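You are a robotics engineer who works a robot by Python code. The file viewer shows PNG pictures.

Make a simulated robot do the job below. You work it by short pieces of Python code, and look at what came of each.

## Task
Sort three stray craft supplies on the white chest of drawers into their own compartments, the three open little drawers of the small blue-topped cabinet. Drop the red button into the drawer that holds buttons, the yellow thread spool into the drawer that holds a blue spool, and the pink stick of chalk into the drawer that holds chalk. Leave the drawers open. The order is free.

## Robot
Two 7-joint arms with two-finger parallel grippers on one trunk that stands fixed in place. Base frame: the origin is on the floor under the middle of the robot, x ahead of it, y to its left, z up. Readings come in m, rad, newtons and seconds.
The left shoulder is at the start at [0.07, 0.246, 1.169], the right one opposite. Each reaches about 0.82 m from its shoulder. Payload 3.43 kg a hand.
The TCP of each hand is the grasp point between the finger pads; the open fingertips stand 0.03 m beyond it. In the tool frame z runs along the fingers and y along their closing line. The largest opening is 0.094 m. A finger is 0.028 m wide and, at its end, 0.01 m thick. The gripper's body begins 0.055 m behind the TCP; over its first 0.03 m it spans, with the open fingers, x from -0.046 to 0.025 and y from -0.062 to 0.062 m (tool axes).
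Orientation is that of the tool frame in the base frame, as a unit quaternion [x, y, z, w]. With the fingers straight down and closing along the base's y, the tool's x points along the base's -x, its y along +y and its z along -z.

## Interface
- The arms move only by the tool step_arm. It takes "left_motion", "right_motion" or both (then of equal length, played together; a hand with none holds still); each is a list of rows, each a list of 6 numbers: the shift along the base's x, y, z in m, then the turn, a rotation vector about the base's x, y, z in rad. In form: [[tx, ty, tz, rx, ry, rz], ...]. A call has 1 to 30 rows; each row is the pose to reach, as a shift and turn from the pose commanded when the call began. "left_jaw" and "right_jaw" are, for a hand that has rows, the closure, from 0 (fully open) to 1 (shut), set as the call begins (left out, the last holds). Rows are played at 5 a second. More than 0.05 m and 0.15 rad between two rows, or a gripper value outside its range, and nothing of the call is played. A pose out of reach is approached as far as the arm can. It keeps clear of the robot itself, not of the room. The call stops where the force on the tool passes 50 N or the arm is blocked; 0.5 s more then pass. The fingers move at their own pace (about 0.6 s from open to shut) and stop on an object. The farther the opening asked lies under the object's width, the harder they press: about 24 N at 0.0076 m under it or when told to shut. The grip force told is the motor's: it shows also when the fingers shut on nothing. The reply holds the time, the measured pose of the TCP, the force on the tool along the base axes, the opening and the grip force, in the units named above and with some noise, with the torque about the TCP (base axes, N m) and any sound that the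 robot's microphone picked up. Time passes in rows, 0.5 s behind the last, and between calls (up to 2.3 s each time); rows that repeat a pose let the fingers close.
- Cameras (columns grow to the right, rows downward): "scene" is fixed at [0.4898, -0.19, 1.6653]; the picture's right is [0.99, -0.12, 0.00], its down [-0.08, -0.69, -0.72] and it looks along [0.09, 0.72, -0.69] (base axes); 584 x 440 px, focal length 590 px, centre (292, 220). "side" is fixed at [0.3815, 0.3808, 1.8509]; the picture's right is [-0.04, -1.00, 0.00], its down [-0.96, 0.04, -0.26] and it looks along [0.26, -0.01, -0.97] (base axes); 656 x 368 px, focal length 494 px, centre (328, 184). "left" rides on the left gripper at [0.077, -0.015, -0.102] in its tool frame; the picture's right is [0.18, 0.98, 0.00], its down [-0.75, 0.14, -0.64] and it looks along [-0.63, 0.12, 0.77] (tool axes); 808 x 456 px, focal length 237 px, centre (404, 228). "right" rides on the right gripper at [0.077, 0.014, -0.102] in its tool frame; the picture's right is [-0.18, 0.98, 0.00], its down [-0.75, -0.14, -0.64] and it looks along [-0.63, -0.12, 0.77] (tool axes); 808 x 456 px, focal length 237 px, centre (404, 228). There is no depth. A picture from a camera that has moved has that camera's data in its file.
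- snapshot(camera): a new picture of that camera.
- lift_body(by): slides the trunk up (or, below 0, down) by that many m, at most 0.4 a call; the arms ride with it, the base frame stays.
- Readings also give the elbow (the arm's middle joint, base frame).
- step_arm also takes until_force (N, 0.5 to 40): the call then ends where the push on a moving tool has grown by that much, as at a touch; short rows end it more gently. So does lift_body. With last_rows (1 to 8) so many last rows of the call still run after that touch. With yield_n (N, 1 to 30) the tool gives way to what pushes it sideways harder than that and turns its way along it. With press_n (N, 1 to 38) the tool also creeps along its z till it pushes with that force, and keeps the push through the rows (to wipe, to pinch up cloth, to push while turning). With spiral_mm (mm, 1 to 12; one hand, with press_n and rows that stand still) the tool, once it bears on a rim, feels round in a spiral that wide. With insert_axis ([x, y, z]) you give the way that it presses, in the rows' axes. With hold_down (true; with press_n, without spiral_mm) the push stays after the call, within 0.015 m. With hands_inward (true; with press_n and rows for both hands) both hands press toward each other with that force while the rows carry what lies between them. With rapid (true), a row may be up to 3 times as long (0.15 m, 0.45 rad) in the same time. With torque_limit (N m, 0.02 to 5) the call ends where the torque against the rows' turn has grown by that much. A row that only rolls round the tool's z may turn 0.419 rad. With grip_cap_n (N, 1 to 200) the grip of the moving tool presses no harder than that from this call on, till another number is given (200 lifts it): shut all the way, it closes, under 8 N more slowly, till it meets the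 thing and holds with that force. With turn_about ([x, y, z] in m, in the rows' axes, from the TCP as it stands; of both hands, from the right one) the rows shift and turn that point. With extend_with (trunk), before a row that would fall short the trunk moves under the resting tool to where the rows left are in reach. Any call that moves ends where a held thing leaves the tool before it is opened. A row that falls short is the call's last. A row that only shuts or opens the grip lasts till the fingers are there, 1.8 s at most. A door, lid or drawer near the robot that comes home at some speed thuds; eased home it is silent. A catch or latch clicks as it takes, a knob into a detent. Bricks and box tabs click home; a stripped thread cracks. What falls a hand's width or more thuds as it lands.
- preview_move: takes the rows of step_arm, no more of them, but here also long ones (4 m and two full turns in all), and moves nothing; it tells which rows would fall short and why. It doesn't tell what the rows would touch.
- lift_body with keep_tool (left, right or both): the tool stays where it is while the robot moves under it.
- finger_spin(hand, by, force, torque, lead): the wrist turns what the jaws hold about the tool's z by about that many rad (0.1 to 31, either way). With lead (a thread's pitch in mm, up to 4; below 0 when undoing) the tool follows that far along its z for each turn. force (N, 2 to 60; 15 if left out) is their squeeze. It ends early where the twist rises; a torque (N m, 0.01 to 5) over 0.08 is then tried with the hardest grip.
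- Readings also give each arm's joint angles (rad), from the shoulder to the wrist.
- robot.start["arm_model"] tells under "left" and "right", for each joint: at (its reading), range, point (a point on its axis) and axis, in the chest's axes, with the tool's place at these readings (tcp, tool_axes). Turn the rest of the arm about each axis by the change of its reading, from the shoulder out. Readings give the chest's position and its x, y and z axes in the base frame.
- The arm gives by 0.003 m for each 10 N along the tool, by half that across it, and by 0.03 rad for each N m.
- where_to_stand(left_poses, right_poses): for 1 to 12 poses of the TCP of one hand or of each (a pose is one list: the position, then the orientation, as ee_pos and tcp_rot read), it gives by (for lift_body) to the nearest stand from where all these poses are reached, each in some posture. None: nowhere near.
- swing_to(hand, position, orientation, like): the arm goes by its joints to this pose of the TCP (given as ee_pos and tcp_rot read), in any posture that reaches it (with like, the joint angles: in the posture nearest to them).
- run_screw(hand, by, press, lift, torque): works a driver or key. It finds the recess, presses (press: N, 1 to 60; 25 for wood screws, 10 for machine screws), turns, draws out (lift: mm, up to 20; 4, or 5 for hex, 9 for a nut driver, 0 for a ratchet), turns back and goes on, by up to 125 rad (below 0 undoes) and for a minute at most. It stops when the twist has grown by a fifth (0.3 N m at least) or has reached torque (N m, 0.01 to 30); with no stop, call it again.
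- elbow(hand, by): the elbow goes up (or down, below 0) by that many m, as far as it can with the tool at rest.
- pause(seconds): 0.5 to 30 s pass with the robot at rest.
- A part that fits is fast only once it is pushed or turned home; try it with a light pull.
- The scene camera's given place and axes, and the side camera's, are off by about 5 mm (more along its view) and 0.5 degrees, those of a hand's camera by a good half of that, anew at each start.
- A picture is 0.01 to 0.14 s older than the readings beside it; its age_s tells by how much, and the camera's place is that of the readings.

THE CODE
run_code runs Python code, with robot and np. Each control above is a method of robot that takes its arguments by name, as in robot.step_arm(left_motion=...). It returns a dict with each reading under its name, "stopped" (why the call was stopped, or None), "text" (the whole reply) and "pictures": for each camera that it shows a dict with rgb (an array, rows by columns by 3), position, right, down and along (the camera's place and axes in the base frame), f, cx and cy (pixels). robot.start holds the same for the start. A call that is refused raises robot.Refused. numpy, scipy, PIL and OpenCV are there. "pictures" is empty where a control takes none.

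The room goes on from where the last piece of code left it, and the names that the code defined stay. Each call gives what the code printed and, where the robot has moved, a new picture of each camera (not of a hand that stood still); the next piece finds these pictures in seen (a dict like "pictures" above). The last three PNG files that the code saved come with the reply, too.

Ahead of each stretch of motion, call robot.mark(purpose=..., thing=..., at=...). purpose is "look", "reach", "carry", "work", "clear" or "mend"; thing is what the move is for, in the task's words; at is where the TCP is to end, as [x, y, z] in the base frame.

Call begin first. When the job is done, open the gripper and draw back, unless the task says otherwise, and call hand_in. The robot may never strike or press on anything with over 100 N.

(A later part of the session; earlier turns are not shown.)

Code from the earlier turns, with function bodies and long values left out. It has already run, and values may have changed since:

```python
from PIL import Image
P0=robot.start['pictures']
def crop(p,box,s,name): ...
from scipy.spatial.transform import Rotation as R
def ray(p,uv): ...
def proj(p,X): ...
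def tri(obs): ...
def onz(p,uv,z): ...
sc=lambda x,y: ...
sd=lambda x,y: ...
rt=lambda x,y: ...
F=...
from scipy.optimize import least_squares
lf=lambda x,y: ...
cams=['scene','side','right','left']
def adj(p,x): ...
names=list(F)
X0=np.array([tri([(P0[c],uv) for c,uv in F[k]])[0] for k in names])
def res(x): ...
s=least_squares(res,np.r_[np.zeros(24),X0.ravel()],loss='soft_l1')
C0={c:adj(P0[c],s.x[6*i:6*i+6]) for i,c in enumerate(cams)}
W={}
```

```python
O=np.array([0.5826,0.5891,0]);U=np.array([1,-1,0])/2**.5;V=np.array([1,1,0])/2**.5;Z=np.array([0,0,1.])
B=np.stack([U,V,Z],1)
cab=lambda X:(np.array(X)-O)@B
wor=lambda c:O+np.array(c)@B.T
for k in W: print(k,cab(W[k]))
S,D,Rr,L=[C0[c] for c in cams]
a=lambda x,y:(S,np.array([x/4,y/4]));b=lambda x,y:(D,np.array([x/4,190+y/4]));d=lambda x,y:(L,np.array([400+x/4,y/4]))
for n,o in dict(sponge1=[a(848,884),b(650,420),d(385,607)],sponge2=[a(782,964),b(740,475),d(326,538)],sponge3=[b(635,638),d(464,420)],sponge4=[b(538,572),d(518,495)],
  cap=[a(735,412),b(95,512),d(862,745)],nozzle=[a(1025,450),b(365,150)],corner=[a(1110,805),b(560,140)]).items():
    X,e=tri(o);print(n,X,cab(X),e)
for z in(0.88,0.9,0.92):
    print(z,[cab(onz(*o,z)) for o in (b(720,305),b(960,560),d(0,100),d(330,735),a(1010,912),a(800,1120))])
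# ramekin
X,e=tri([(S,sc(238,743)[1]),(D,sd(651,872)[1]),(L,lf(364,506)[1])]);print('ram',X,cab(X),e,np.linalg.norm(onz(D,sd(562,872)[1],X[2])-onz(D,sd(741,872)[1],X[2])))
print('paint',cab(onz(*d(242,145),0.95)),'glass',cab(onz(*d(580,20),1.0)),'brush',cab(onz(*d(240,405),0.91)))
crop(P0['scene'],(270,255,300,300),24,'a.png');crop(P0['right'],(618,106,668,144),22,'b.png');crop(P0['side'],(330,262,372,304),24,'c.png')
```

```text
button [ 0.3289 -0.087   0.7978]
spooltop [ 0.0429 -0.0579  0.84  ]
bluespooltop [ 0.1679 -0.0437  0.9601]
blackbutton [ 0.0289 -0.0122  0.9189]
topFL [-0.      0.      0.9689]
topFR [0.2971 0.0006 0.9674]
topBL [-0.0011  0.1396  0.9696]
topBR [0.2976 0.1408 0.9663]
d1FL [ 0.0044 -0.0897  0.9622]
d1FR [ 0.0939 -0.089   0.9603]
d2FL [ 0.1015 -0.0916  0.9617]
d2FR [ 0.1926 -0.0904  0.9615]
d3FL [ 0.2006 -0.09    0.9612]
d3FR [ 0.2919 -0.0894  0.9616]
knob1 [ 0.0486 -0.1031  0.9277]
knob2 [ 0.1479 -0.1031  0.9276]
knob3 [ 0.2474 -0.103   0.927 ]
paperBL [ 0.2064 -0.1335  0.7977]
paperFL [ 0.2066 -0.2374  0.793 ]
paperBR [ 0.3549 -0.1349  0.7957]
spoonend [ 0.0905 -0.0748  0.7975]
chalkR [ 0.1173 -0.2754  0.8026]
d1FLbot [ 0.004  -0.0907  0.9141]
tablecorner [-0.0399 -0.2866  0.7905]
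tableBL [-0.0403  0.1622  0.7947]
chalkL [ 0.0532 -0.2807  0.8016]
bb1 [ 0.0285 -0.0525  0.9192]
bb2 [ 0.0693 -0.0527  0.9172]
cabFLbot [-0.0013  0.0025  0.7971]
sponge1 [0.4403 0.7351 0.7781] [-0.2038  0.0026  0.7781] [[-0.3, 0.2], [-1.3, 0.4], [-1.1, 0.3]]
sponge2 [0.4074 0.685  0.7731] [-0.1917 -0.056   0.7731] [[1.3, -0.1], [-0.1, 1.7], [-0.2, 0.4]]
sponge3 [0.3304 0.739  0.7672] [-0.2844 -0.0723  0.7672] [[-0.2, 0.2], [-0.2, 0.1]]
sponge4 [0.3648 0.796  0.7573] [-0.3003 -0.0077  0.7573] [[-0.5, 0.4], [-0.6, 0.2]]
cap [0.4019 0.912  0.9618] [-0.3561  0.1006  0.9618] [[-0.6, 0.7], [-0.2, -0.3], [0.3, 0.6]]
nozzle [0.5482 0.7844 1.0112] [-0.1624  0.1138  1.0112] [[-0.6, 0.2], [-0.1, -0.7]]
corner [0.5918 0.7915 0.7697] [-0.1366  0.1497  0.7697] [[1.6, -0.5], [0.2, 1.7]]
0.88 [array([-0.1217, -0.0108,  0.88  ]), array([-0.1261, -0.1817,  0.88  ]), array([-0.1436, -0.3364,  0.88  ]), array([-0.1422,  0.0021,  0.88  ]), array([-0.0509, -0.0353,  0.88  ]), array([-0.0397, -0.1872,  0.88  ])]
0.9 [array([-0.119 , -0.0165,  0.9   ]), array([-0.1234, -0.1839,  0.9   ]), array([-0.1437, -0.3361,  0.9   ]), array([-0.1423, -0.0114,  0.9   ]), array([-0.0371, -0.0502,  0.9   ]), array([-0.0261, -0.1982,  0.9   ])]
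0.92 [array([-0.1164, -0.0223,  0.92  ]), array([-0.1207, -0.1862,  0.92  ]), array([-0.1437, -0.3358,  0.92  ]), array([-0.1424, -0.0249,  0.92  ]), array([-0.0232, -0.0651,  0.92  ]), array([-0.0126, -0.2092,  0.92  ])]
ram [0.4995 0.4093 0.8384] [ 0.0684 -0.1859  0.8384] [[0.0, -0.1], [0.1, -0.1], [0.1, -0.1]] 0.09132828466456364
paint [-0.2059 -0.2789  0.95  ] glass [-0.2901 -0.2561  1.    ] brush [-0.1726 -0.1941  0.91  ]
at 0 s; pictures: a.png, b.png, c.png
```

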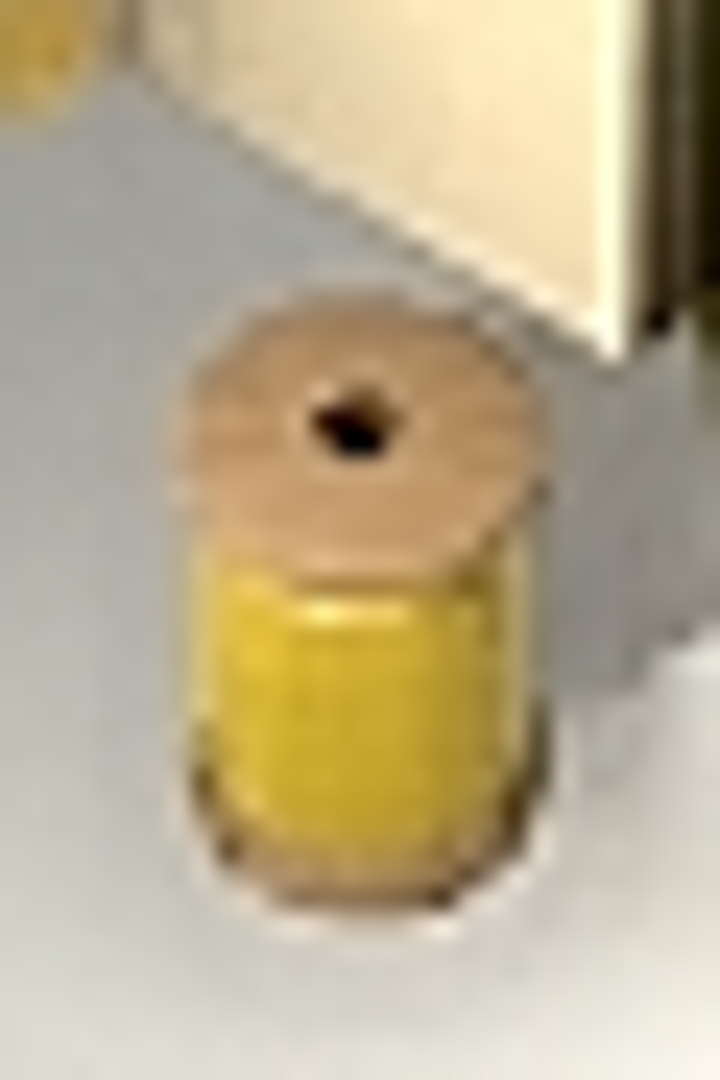

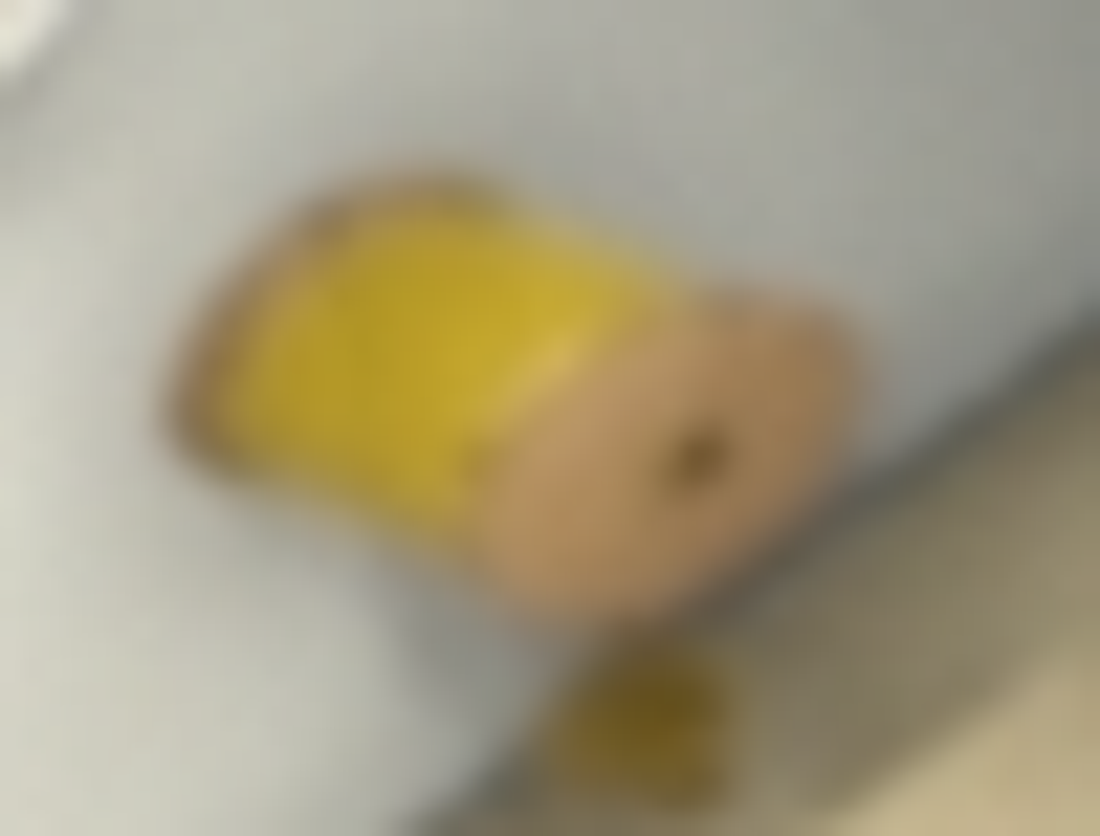

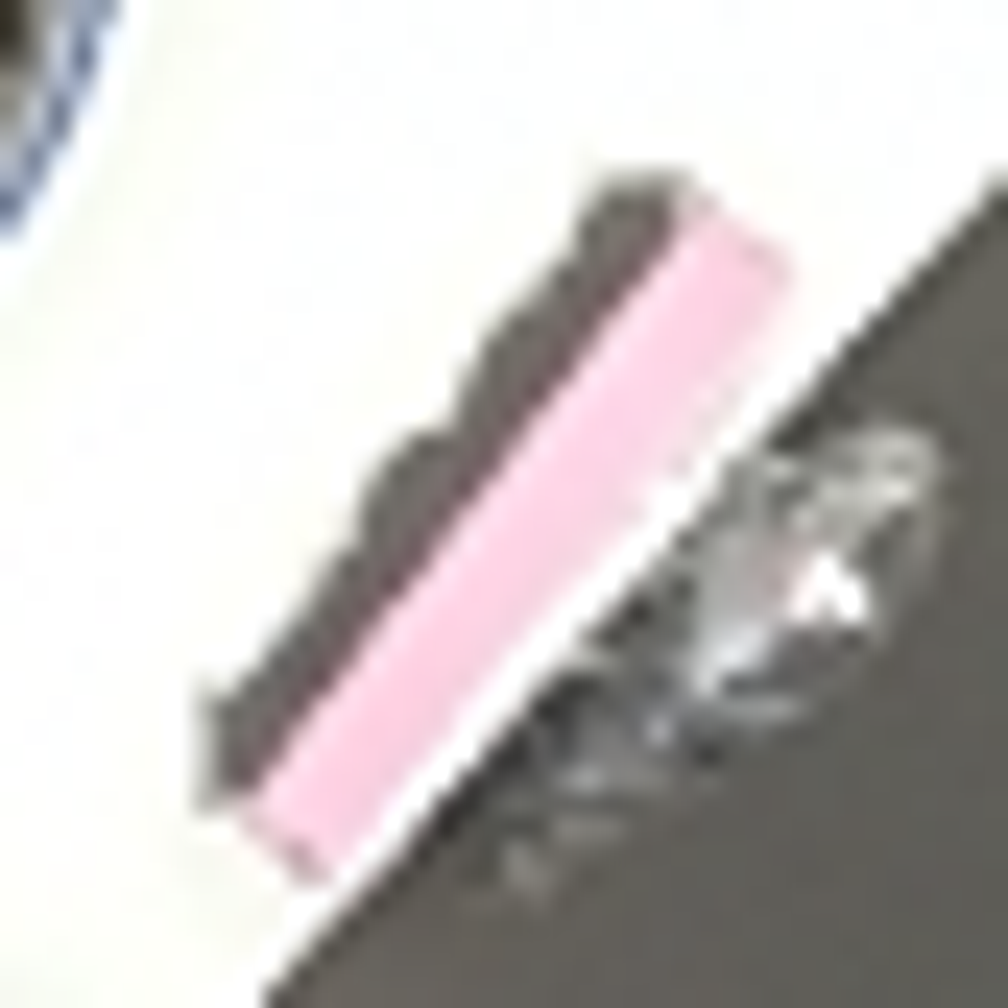

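```python
from PIL import ImageDraw
import itertools
def box(lo,hi): return np.array(list(itertools.product(*zip(lo,hi))),float)
ED=[(i,j) for i in range(8) for j in range(i+1,8) if bin(i^j).count('1')==1]
def handboxes(h,w):
    sg=-1 if h=='left' else 1
    c=np.array([0.077,sg*0.0145,-0.102]);M=np.array([[-sg*0.18,0.98,0],[-0.75,-sg*0.14,-0.64],[-0.63,-sg*0.12,0.77]])
    bx={'cam':c+box([-.018,-.018,-.036],[.018,.018,.002])@M,
     'rail':box([-.025,-.055,-.075],[.025,.055,-.055]),'body':box([-.028,-.045,-.125],[.028,.045,-.075]),
     'pack':box([-.048,-.025,-.125],[-.025,.025,-.078]),'wrist':box([-.04,-.04,-.235],[.04,.04,-.125]),'brk':box([.03,-.02,-.15],[.1,.02,-.11])}
    for s in(1,-1):
        y=sorted([s*w/2,s*(w/2+.01)]);bx['tip%d'%s]=box([-.014,y[0],0],[.014,y[1],.03])
        y=sorted([s*w/2,s*(w/2+.015)]);bx['fin%d'%s]=box([-.015,y[0],-.055],[.015,y[1],0.003])
    return bx
def overlay(p,boxes,bb,s,name):
    im=Image.fromarray(np.asarray(p['rgb']).astype(np.uint8)).crop(bb);im=im.resize((im.width*s,im.height*s),Image.BICUBIC);dr=ImageDraw.Draw(im)
    for bx in boxes:
        uv=(proj(p,bx)-bb[:2])*s
        for i,j in ED: dr.line([tuple(uv[i]),tuple(uv[j])],fill=(0,255,0))
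    im.save(name)
st=robot.start
def handw(h,r): return [np.array(r[h+'_ee_pos'])+R.from_quat(r[h+'_tcp_rot']).apply(b) for b in handboxes(h,r[h+'_gripper_width']).values()]
overlay(D,handw('right',st),(490,200,656,390),6,'a.png');overlay(S,handw('left',st),(0,0,150,160),7,'b.png')
crop(P0['left'],(180,140,610,360),3,'c.png')
```

```text
at 0 s; pictures: a.png, b.png, c.png
```

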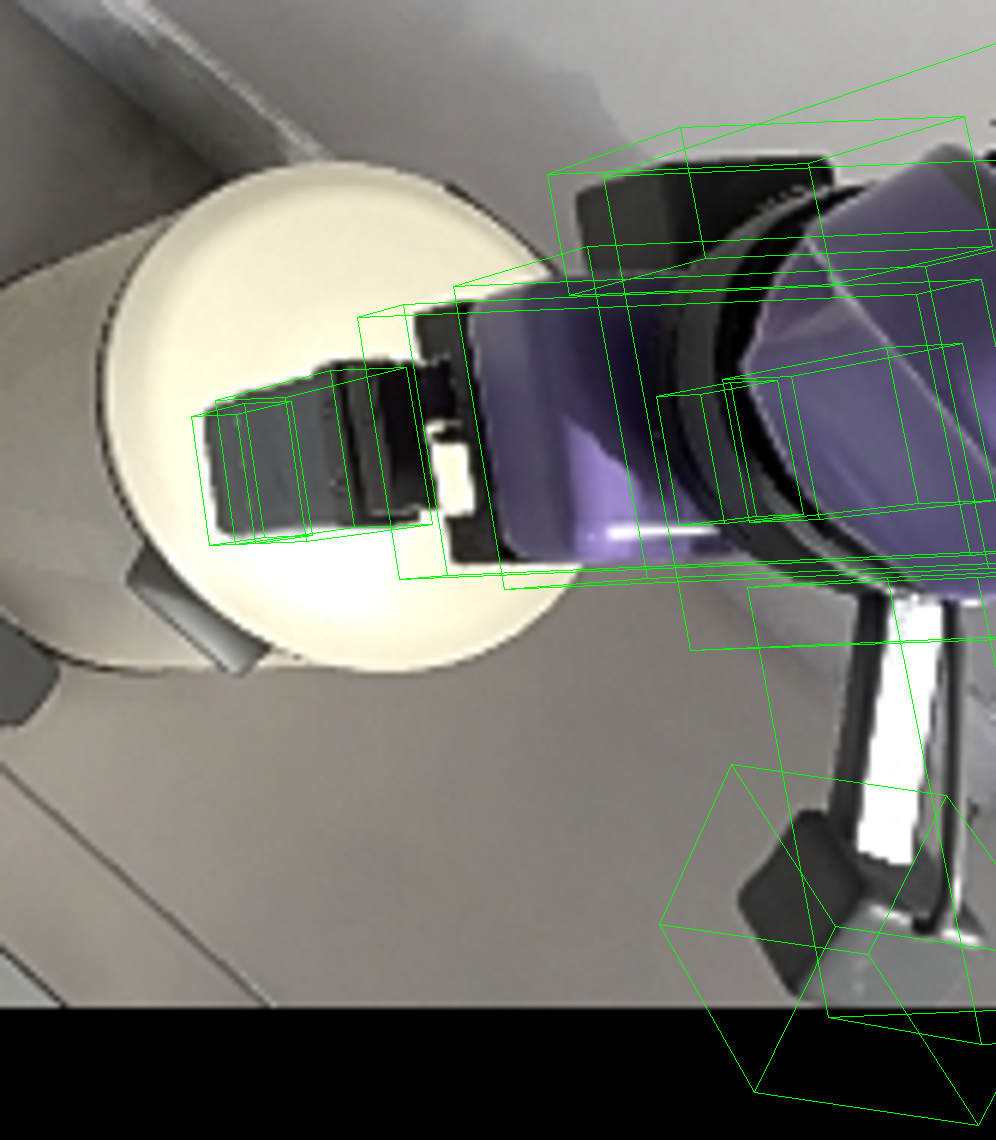

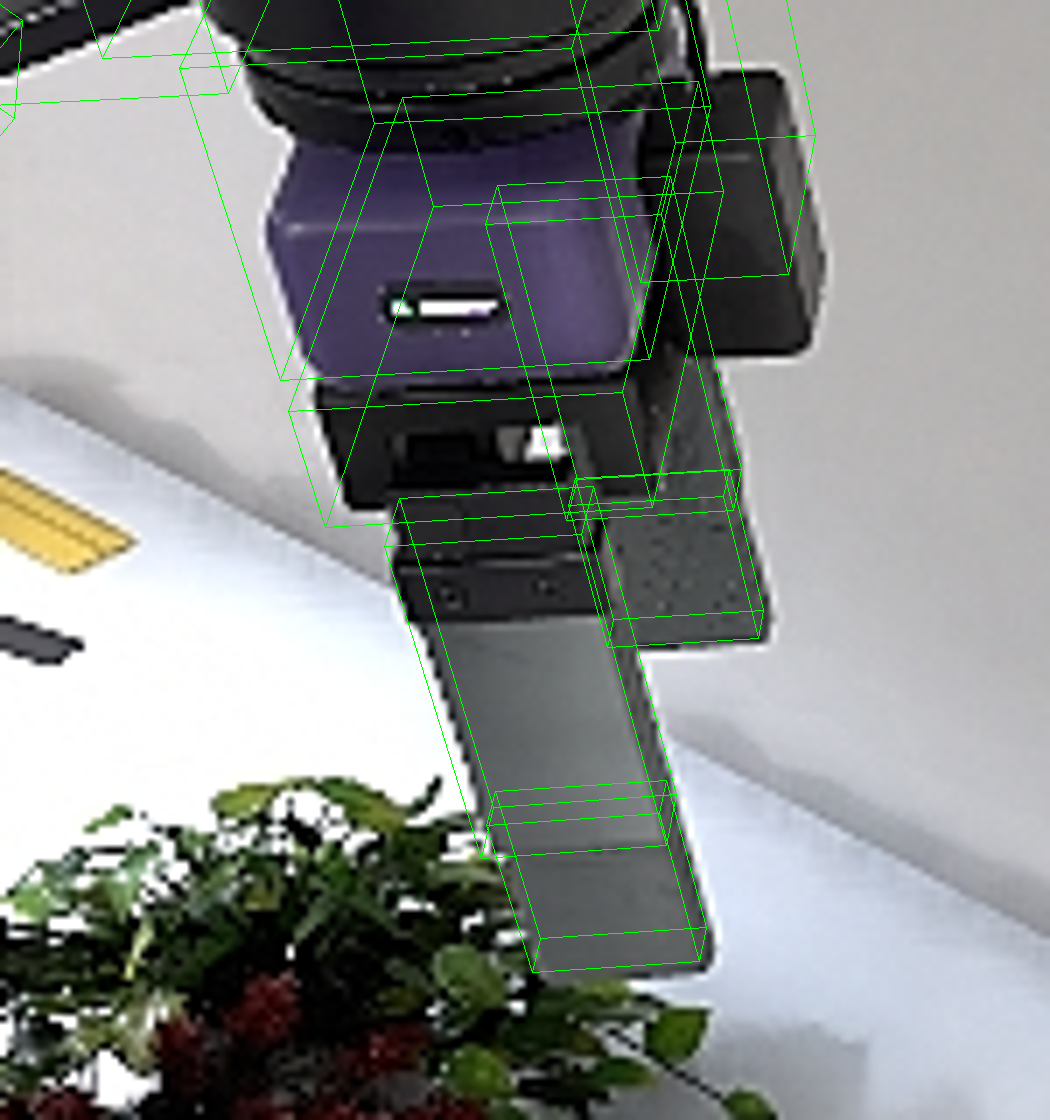

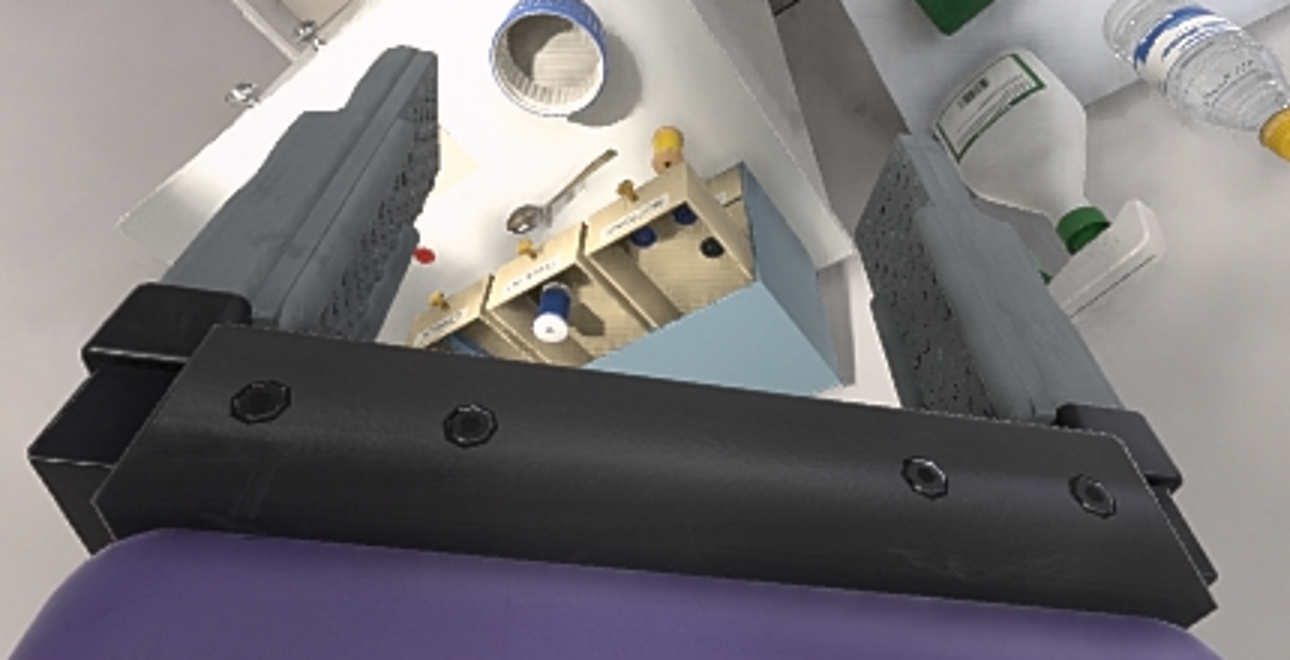

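```python
AM=st['arm_model']['left'];q0=np.array(AM['at']);PT=np.array(AM['point']);AX=np.array(AM['axis']);AX/=np.linalg.norm(AX,axis=1)[:,None];RG=np.array(AM['range'])
def fk(q):
    Rm=np.eye(3);t=np.zeros(3);pts=[]
    for i in range(7):
        pts.append(Rm@PT[i]+t)
        Ri=R.from_rotvec(AX[i]*(q[i]-q0[i])).as_matrix()
        t=t+Rm@(PT[i]-Ri@PT[i]);Rm=Rm@Ri
    return Rm@AM['tcp']+t,Rm@np.array(AM['tool_axes']).T,np.array(pts)
for e in(0.035,0.2,0.4,0.6,0.8):
    q=q0.copy();q[3]=e;p=fk(q)[2];print(e,np.linalg.norm(p[5]-p[1]))
def ori(head,pitch):
    return R.from_euler('z',head,degrees=True)*R.from_euler('y',-(90-pitch),degrees=True)*R.from_quat([0,1,0,0])
def handboxes(h,w):
    sg=-1 if h=='left' else 1
    c=np.array([0.077,sg*0.0145,-0.102]);M=np.array([[-sg*0.18,0.98,0],[-0.75,-sg*0.14,-0.64],[-0.63,-sg*0.12,0.77]])
    bx={'cam':c+box([-.015,-.015,-.03],[.015,.015,.002])@M,
     'rail':box([-.025,-.052,-.075],[.025,.052,-.055]),'body':box([-.028,-.047,-.115],[.028,.047,-.075]),
     'pack':box([-.048,-.024,-.12],[-.025,.024,-.072]),'wrist':box([-.038,-.038,-.235],[.038,.038,-.115]),'brk':box([.03,-.02,-.15],[.09,.02,-.11])}
    for s in(1,-1):
        y=sorted([s*w/2,s*(w/2+.01)]);bx['tip%d'%s]=box([-.014,y[0],0],[.014,y[1],.03])
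        y=sorted([s*w/2,s*(w/2+.015)]);bx['fin%d'%s]=box([-.015,y[0],-.055],[.015,y[1],0.003])
    return bx
g=np.linspace(0,1,9);G=np.array([p for p in itertools.product(g,g,g) if min(p)==0 or max(p)==1])
def handpts(w):
    P=[];N=[]
    for k,b in handboxes('left',w).items():
        P.append(b[0]+G@np.array([b[4]-b[0],b[2]-b[0],b[1]-b[0]]));N+=[k]*len(G)
    return np.vstack(P),N
ZT=0.795
OB={'cab':([0,-.002,ZT],[.297,.14,.969]),'table':([-.04,-.287,.5],[.56,.162,ZT]),'t2':([-1,-.6,.7],[-.137,.15,.78]),'spray':([-.28,.05,.7],[-.15,.14,1.03])}
for i,u in enumerate([.004,.1025,.201]):
    OB['d%dL'%i]=([u,-.09,.913],[u+.003,0,.962]);OB['d%dR'%i]=([u+.088,-.09,.913],[u+.091,0,.962]);OB['d%dF'%i]=([u,-.091,.913],[u+.091,-.087,.962]);OB['d%dB'%i]=([u,-.09,.913],[u+.091,0,.916])
    OB['k%d'%i]=([u+.038,-.108,.920],[u+.053,-.09,.936]);OB['kl%d'%i]=([u+.038,-.02,.805],[u+.053,0,.885])
CY={'ram':(.0684,-.186,.046,ZT,.839),'blue':(.168,-.0437,.0143,.916,.961)}
def clear(p,r,w,skip=(),n=4):
    P,N=handpts(w);Q=cab(p+r.apply(P));out=[]
    for k,(lo,hi) in OB.items():
        if k in skip: continue
        d=np.maximum(np.array(lo)-Q,Q-np.array(hi));dd=np.linalg.norm(np.maximum(d,0),axis=1)+np.minimum(d.max(1),0);i=dd.argmin();out.append((round(dd[i]*1000,1),k,N[i]))
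    for k,(u,v,rr,z0,z1) in CY.items():
        if k in skip: continue
        d=np.stack([np.hypot(Q[:,0]-u,Q[:,1]-v)-rr,np.maximum(z0-Q[:,2],Q[:,2]-z1)],1);dd=np.linalg.norm(np.maximum(d,0),axis=1)+np.minimum(d.max(1),0);i=dd.argmin();out.append((round(dd[i]*1000,1),k,N[i]))
    return [(float(a),b,c) for a,b,c in sorted(out)[:n]]
SH=np.array([.07,.246,1.168])
def wr(p,r): w=p+r.apply([0,0,-.19]);return round(float(np.linalg.norm((w-SH)[:2])),3),round(float(w[2]),3)
print('button')
for hd in(20,30,40,50):
  for pt in(70,65,60,55):
    r=ori(hd,pt);p=np.array([.7537,.295,ZT+.0005])-r.apply([.013,0,.03]);print(hd,pt,wr(p,r),clear(p,r,.04,('table',),2))
print('spool')
for hd in(-45,-38,-30):
  for pt in(20,25,30):
    r=ori(hd,pt);p=np.array([.572,.5178,ZT+.032])-r.apply([0,0,.018]);print(hd,pt,wr(p,r),clear(p,r,.044,(),4))
```

```text
0.035 0.6249523628029208
0.2 0.6268340360620515
0.4 0.6234284960702984
0.6 0.6138264817819137
0.8 0.5981254989795933
button
20 70 (0.625, 1.007) [(-1.9, 'd2F', 'body'), (-1.0, 'd2R', 'wrist')]
20 65 (0.608, 1.0) [(-2.0, 'd2F', 'body'), (-1.4, 'd2R', 'body')]
20 60 (0.591, 0.993) [(-1.7, 'd2F', 'body'), (-0.4, 'd2B', 'body')]
20 55 (0.575, 0.983) [(4.8, 'd2F', 'body'), (5.5, 'd2B', 'body')]
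30 70 (0.629, 1.007) [(-1.5, 'd2F', 'body'), (-0.8, 'd2B', 'body')]
30 65 (0.613, 1.0) [(-1.1, 'd2F', 'body'), (-0.1, 'd2R', 'body')]
30 60 (0.598, 0.993) [(3.2, 'd2F', 'body'), (4.0, 'd2B', 'body')]
30 55 (0.584, 0.983) [(10.7, 'd2F', 'pack'), (10.9, 'd2R', 'pack')]
40 70 (0.635, 1.007) [(-1.8, 'd2F', 'body'), (-1.1, 'd2R', 'wrist')]
40 65 (0.622, 1.0) [(1.3, 'd2F', 'body'), (2.2, 'd2B', 'body')]
40 60 (0.608, 0.993) [(10.7, 'd2F', 'body'), (11.5, 'd2B', 'body')]
40 55 (0.596, 0.983) [(12.5, 'd2F', 'pack'), (12.8, 'd2B', 'pack')]
50 70 (0.643, 1.007) [(0.1, 'd2F', 'body'), (0.2, 'd2B', 'body')]
50 65 (0.632, 1.0) [(8.4, 'd2F', 'body'), (9.1, 'd2B', 'body')]
50 60 (0.621, 0.993) [(12.9, 'd2B', 'pack'), (12.9, 'd2F', 'pack')]
50 55 (0.611, 0.983) [(15.3, 'd2F', 'pack'), (15.7, 'd2B', 'pack')]
spool
-45 20 (0.548, 0.898) [(5.9, 'kl0', 'tip1'), (12.2, 't2', 'cam'), (14.7, 'table', 'tip1'), (17.6, 'cab', 'rail')]
-45 25 (0.548, 0.915) [(5.9, 'kl0', 'tip1'), (13.1, 't2', 'cam'), (13.3, 'cab', 'rail'), (14.2, 'table', 'tip1')]
-45 30 (0.547, 0.931) [(4.7, 'kl0', 'fin1'), (8.7, 'cab', 'rail'), (13.9, 'table', 'tip1'), (15.0, 'd0B', 'pack')]
-38 20 (0.524, 0.898) [(4.2, 'kl0', 'tip1'), (13.8, 't2', 'cam'), (14.7, 'table', 'tip1'), (20.3, 'cab', 'fin1')]
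-38 25 (0.525, 0.915) [(4.1, 'kl0', 'tip1'), (14.2, 'table', 'tip1'), (14.9, 't2', 'cam'), (19.5, 'd0B', 'pack')]
-38 30 (0.525, 0.931) [(4.0, 'kl0', 'tip1'), (11.7, 'd0B', 'pack'), (11.7, 'd0F', 'pack'), (11.7, 'd0L', 'pack')]
-30 20 (0.497, 0.898) [(2.8, 'kl0', 'tip1'), (14.7, 'table', 'tip1'), (16.0, 't2', 'brk'), (20.8, 'cab', 'tip1')]
-30 25 (0.499, 0.915) [(2.7, 'kl0', 'tip1'), (14.2, 'table', 'tip1'), (15.9, 'd0F', 'pack'), (16.3, 'd0B', 'pack')]
-30 30 (0.501, 0.931) [(2.5, 'kl0', 'tip1'), (8.1, 'd0F', 'pack'), (8.5, 'd0B', 'pack'), (8.5, 'd0L', 'pack')]
at 0 s; pictures: none, as the robot has not moved
```

```python
def pose(g,hd,pt,off): r=ori(hd,pt);return np.array(g)-r.apply(off),r
e1=onz(D,(330+735/24,262+228/24),ZT+.009);e2=onz(D,(330+280/24,262+850/24),ZT+.009);print(e1,e2,np.linalg.norm(e1-e2),np.degrees(np.arctan2(*(e1-e2)[[1,0]])))
ch=(e1+e2)/2
K={'chalk':pose([ch[0],ch[1],ZT+.001],-38.5,65,[.006,0,.033]),'d3':pose(wor([.246,-.044,.922]),45,65,[.006,0,.033]),
'btn':pose([.7537,.295,ZT],45,57,[.013,0,.03]),'d1':pose(wor([.05,-.03,.93]),45,57,[.013,0,.03]),
'sp':pose([.572,.5178,ZT+.032],-40,28,[0,0,.018]),'d2':pose(wor([.13,-.045,.965]),-45,35,[0,0,.018])}
for k,(p,r) in K.items():
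    print(k,p,wr(p,r),robot.where_to_stand(left_poses=[list(p)+list(r.as_quat())])['text'])
print(robot.where_to_stand(left_poses=[list(p)+list(r.as_quat()) for p,r in K.values()]))
```

```text
[0.4713 0.3112 0.804 ] [0.4199 0.3533 0.804 ] 0.06641141452751337 -39.415179620082355
chalk [0.4389 0.3376 0.8284] (0.337, 1.001) by: 0.0
d3 [0.7194 0.378  0.9544] (0.597, 1.127) by: None
btn [0.7499 0.2912 0.8272] (0.607, 0.987) by: None
d1 [0.5929 0.5287 0.9622] (0.496, 1.122) by: 0.0
sp [0.5598 0.528  0.8355] (0.532, 0.925) by: -0.2
d2 [0.6323 0.4758 0.9753] (0.566, 1.084) by: -0.1
{'stopped': None, 'text': 'by: None', 'by': None, 'pictures': {}}
at 0 s; pictures: scene, side
```

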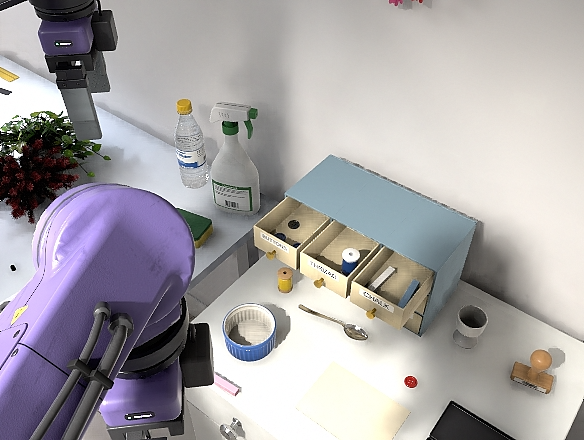

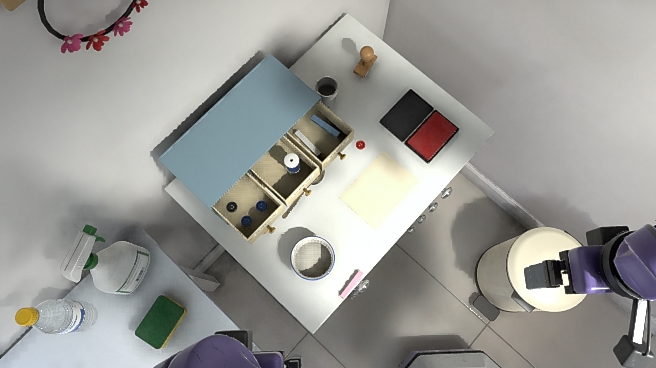

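```python
cp=np.array(st['left_ee_pos']);cr=R.from_quat(st['left_tcp_rot'])
def row(p,r): return [float(x) for x in np.r_[p-cp,(r*cr.inv()).as_rotvec()]]
for k in('d3','btn'):
    p,r=K[k];print(k,robot.preview_move(left_motion=[row(p+[0,0,.14],r)])['text'])
for pt in(55,50,45,40):
    p,r=pose([.7537,.295,ZT],35,pt,[.013,0,.03]);print(pt,wr(p,r),robot.where_to_stand(left_poses=[list(p)+list(r.as_quat())])['text'],robot.preview_move(left_motion=[row(p+[0,0,.16],r)])['text'])
for pt in(60,55,50):
    p,r=pose(wor([.246,-.044,.922]),45,pt,[.006,0,.033]);print(pt,wr(p,r),robot.where_to_stand(left_poses=[list(p)+list(r.as_quat())])['text'],robot.preview_move(left_motion=[row(p+[0,0,.16],r)])['text'])
```

```text
d3 every row is in reach
btn every row is in reach
55 (0.589, 0.983) by: -0.2 every row is in reach
50 (0.577, 0.972) by: -0.2 every row is in reach
45 (0.565, 0.96) by: -0.2 left hand would fall short: row 1 (row 1: the arm would meet the robot's body; short by 0.061 m and 0.105 rad; another posture of the arm reaches the last pose; with extend_with the robot looks for a place from which the rows are in reach)
40 (0.554, 0.946) by: -0.2 left hand would fall short: row 1 (row 1: the arm would meet the robot's body; short by 0.159 m and 0.297 rad; another posture of the arm reaches the last pose; with extend_with the robot looks for a place from which the rows are in reach)
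60 (0.584, 1.118) by: 0.0 every row is in reach
55 (0.571, 1.108) by: 0.0 every row is in reach
50 (0.559, 1.097) by: 0.0 every row is in reach
at 0 s; pictures: scene, side
```

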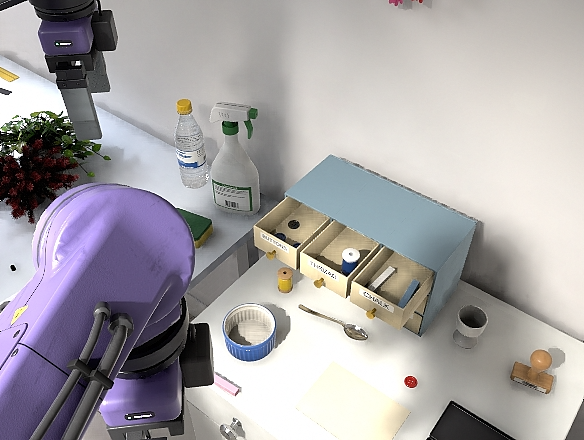

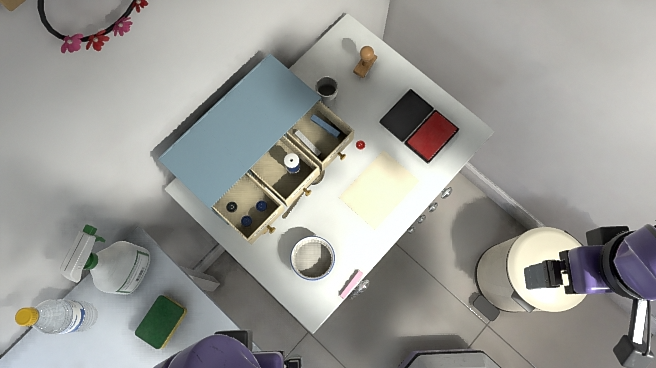

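```python
from scipy.spatial.transform import Slerp
up=lambda k,h:(K[k][0]+[0,0,h],K[k][1])
bk=lambda k,d,h=0:(K[k][0]+K[k][1].apply([0,0,-d])+[0,0,h],K[k][1])
seq=[('pre',bk('chalk',.06)),('chalk',K['chalk']),('up',up('chalk',.1)),('d3up',up('d3',.09)),('d3',K['d3']),('d3up',up('d3',.09)),('b0',bk('btn',.15,.08)),('b1',bk('btn',.06)),('btn',K['btn']),('b0',bk('btn',.15,.08)),('d1up',up('d1',.08)),('d1',K['d1']),('d1up',up('d1',.08)),('s0',bk('sp',.12,.12)),('s1',bk('sp',.1,-.02)),('sp',K['sp']),('s1',bk('sp',.1,-.02)),('s0',bk('sp',.12,.14)),('d2up',up('d2',.05)),('d2',K['d2'])]
print(robot.preview_move(left_motion=[row(p+[0,0,.14],r) for n,(p,r) in seq])['text'])
def ikstep(q,p,r):
    for it in range(15):
        t,M,_=fk(q);e=np.r_[p-t,.3*(r*R.from_matrix(M).inv()).as_rotvec()]
        if np.linalg.norm(e)<1e-4:break
        J=np.zeros((6,7))
        for i in range(7):
            qq=q.copy();qq[i]+=1e-5;t2,M2,_=fk(qq);J[:,i]=np.r_[t2-t,.3*R.from_matrix(M2@M.T).as_rotvec()]/1e-5
        dq=J.T@np.linalg.solve(J@J.T+1e-5*np.eye(6),e)
        bad=((q+dq)>RG[:,1])|((q+dq)<RG[:,0]);J[:,bad]=0
        q=np.clip(q+J.T@np.linalg.solve(J@J.T+1e-5*np.eye(6),e),RG[:,0],RG[:,1])
    return q,np.linalg.norm(e)
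q=q0.copy();CH=np.array([0,0,1.028]);pp,rp=cp-[0,0,.14],cr
for n,(p,r) in seq:
    sl=Slerp([0,1],R.concatenate([rp,r]))
    for t in np.linspace(0,1,12)[1:]: q,e=ikstep(q,pp+(p-pp)*t-CH,sl(t))
    pp,rp=p,r;print(n,np.round(q,2),np.round(fk(q)[2][3]+CH,2),round(e,4))
```

```text
left hand would fall short: row 7 (row 7: the arm would meet the robot's body; short by 0.057 m and 0.052 rad; another posture of the arm reaches the last pose; with extend_with the robot looks for a place from which the rows are in reach)
pre [ 2.85 -0.02 -0.54  2.24  1.16 -0.83 -1.71] [0.18 0.26 1.3 ] 0.0
chalk [ 2.7   0.09 -0.43  2.2   1.25 -0.65 -1.87] [0.22 0.28 1.28] 0.0001
up [ 2.91 -0.11 -0.51  2.17  1.13 -0.96 -1.49] [0.16 0.23 1.3 ] 0.0
d3up [ 1.97  0.02 -0.83  0.25  1.05 -1.71  1.09] [0.34 0.27 1.12] 0.0
d3 [ 1.98 -0.17 -0.87  0.71  1.02 -1.32  0.83] [0.34 0.22 1.13] 0.0
d3up [ 1.97  0.02 -0.83  0.26  1.05 -1.71  1.09] [0.34 0.27 1.12] 0.0
b0 [ 2.34 -0.39 -0.41  0.97  0.49 -1.24  1.17] [0.28 0.15 1.2 ] 0.0
b1 [ 2.02 -0.34 -0.48  0.92  0.4  -0.94  1.13] [0.33 0.16 1.13] 0.0
btn [ 1.81 -0.23 -0.52  0.67  0.38 -0.96  1.16] [0.35 0.19 1.07] 0.0
b0 [ 2.34 -0.39 -0.41  0.97  0.49 -1.24  1.17] [0.28 0.15 1.2 ] 0.0
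d1up [ 2.59  0.05 -0.57  1.35  0.33 -0.87  0.51] [0.24 0.28 1.26] 0.0
d1 [ 2.51  0.06 -0.55  1.46  0.3  -0.63  0.44] [0.26 0.28 1.24] 0.0001
d1up [ 2.59  0.05 -0.57  1.35  0.33 -0.87  0.51] [0.24 0.28 1.26] 0.0001
s0 [ 2.94  0.83 -0.69  1.25  1.12 -1.55 -1.41] [0.13 0.47 1.2 ] 0.0
s1 [ 2.64  1.03 -0.52  1.26  1.09 -1.35 -1.73] [0.16 0.5  1.14] 0.0
sp [ 2.36  0.97 -0.21  1.25  1.12 -1.17 -1.8 ] [0.2  0.49 1.12] 0.0
s1 [ 2.65  1.03 -0.52  1.26  1.08 -1.35 -1.73] [0.16 0.5  1.14] 0.0
s0 [ 2.96  0.81 -0.69  1.23  1.12 -1.58 -1.36] [0.13 0.47 1.21] 0.0
d2up [ 2.47  0.59 -0.26  1.01  1.15 -1.43 -1.24] [0.24 0.41 1.19] 0.0
d2 [ 2.41  0.62 -0.25  1.06  1.16 -1.35 -1.36] [0.25 0.42 1.18] 0.0
at 0 s; pictures: scene, side
```

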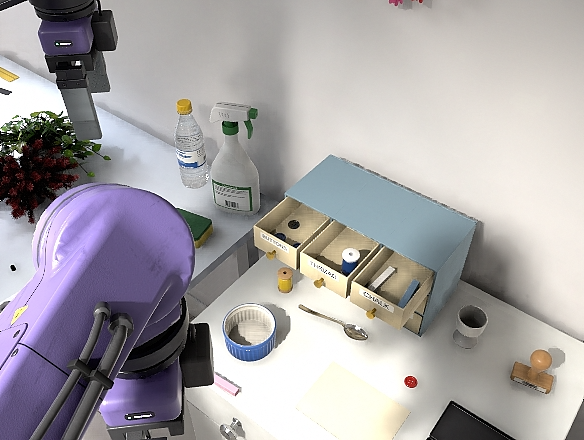

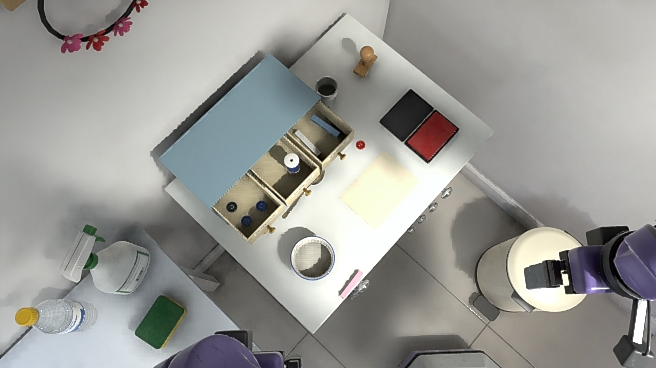

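```python
from scipy.ndimage import gaussian_filter1d
def plan(wps,v=.2,w=.55,sm=.06,nmin=3):
    ps=[cp]+[np.array(p) for p,r in wps];rs=[cr]+[r for p,r in wps]
    T=np.r_[0,np.cumsum([max(np.linalg.norm(ps[i+1]-ps[i])/v,(rs[i+1]*rs[i].inv()).magnitude()/w,1e-4) for i in range(len(wps))])]
    X=np.array([row(p,r) for p,r in zip(ps,rs)]);N=400;t=np.linspace(0,T[-1],N)
    Y=np.stack([np.interp(t,T,X[:,i]) for i in range(6)],1)
    if len(wps)>1 and sm>0:
        Yp=np.vstack([2*Y[0]-Y[:0:-1],Y,2*Y[-1]-Y[-2::-1]]);Y=gaussian_filter1d(Yp,sm*N,axis=0)[N-1:2*N-1]
    n=max(nmin,int(np.ceil(T[-1]/.2+1.6)));sp=np.minimum(1,np.minimum(np.arange(1,n+1),np.arange(n,0,-1))*.4);s_=np.cumsum(sp)/sp.sum()
    return np.stack([np.interp(s_*T[-1],t,Y[:,i]) for i in range(6)],1).tolist()
def check(rows,w,skip=()):
    return sorted([(clear(cp+np.array(x[:3]),R.from_rotvec(x[3:])*cr,w,skip,1)[0],i) for i,x in enumerate(rows)])[:3]
def show(r):
    print({k:r[k] for k in('stopped','clock','left_ee_pos','left_contact_force','left_gripper_width','left_finger_force','left_elbow','chest position')},[l for l in r['text'].split('\n') if 'sound' in l or 'heard' in l])
    print('err mm',1000*(np.array(r['left_ee_pos'])-cp),'deg',np.degrees((R.from_quat(r['left_tcp_rot'])*cr.inv()).as_rotvec()))
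def go(rows,w=None,**kw):
    global cp,cr,last
    if w is not None: kw['left_jaw']=float(np.clip(1-w/.094,0,1))
    last=robot.step_arm(left_motion=rows,**kw)
    if last['stopped']: cp=np.array(last['left_ee_pos']);cr=R.from_quat(last['left_tcp_rot'])
    else: cp=cp+np.array(rows[-1][:3]);cr=R.from_rotvec(rows[-1][3:])*cr
    show(last);return last
fl=lambda p:[float(x) for x in p]
K['chalk']=pose([ch[0],ch[1],ZT+.0015],-39.5,62,[.006,0,.034])
pre=bk('chalk',.05)
robot.mark(purpose='reach',thing='pink stick of chalk',at=fl(K['chalk'][0]))
last=robot.lift_body(by=-.13);print(last['text'])
cp=np.array(last['left_ee_pos']);cr=R.from_quat(last['left_tcp_rot'])
rows=plan([bk('chalk',.12),pre]);n=len(rows);tt=np.arange(1,n+1)/n;tt=tt*tt*(3-2*tt)
rr=[[-.05*t,-.11*t,0,0,0,0] for t in tt.tolist()]
pv=robot.preview_move(left_motion=rows,right_motion=rr)['text'];print(n,pv,check(rows,.04))
if pv.startswith('every'): go(rows,.034,right_motion=rr)
```

```text
clock: 2.2
left_ee_pos: [0.3258, 0.4735, 1.1367]
left_tcp_rot: [0.001, 1.0, 0.0, 0.0]
left_contact_force: [-0.2, -0.7, 0.7]
left_wrist_torque: [-0.03, 0.02, 0.0]
left_gripper_width: 0.0941
left_finger_force: 0.0
left_joint angles: [2.962, -0.264, -0.993, 1.751, 0.873, -1.833, -0.426]
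left_elbow: [0.1391, 0.1941, 1.3188]
right_ee_pos: [0.4187, 0.0648, 1.0883]
right_tcp_rot: [-0.001, 1.0, 0.001, 0.0]
right_contact_force: [0.1, -0.3, 0.1]
right_wrist_torque: [-0.03, 0.01, 0.01]
right_gripper_width: 0.0939
right_finger_force: 0.1
right_joint angles: [2.384, 0.072, 1.311, 1.356, 1.759, 1.955, -2.594]
right_elbow: [0.2759, -0.2405, 1.2439]
trunk travel left (down, up): [-0.619, 0.221]
chest position: [-0.0, 0.0006, 1.0391]
chest axes: [[1.0, 0.0, 0.0002], [0.0, 1.0, 0.0], [-0.0002, 0.0, 1.0]]
11 every row is in reach [((20.5, 'ram', 'tip1'), 10), ((29.6, 'ram', 'tip1'), 9), ((54.5, 'ram', 'tip1'), 8)]
{'stopped': None, 'clock': 4.9, 'left_ee_pos': [0.4187, 0.3518, 0.8737], 'left_contact_force': [-0.2, -0.3, -0.4], 'left_gripper_width': 0.0345, 'left_finger_force': 0.1, 'left_elbow': [0.2005, 0.2476, 1.2964], 'chest position': [-0.0002, -0.0009, 1.0388]} []
err mm [-0.5577 -2.174   0.2156] deg [0.1524 0.168  0.0204]
at 5 s; pictures: scene, right, left, side
```

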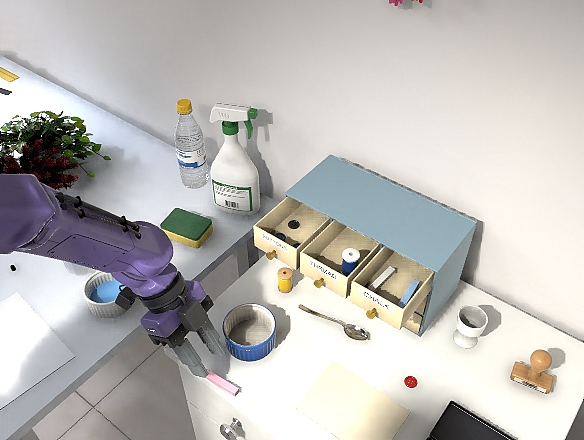

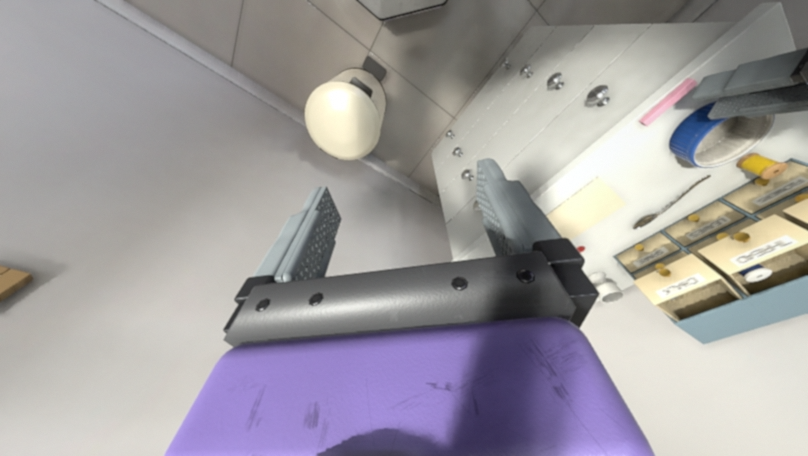

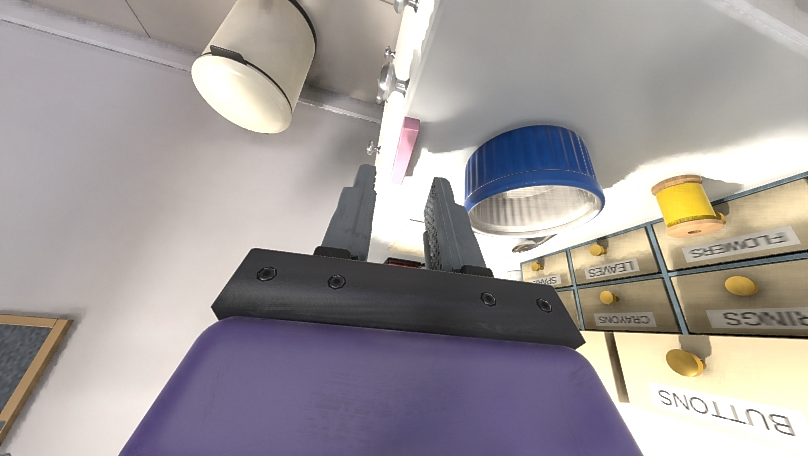

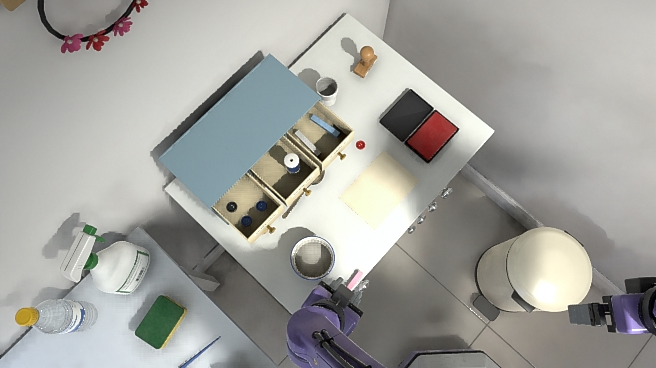

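```python
P1=dict(seen);R1=last
crop(P1['left'],(350,90,470,210),9,'a.png');crop(P1['left'],(500,150,808,400),4,'b.png');crop(P1['right'],(560,50,808,350),4,'c.png')
print(P1['left']['position'],np.array(last['left_ee_pos'])+R.from_quat(last['left_tcp_rot']).apply([.077,-.015,-.102]))
```

```text
[0.3199 0.4151 0.9275] [0.3199 0.4138 0.9281]
at 5 s; pictures: a.png, b.png, c.png
```

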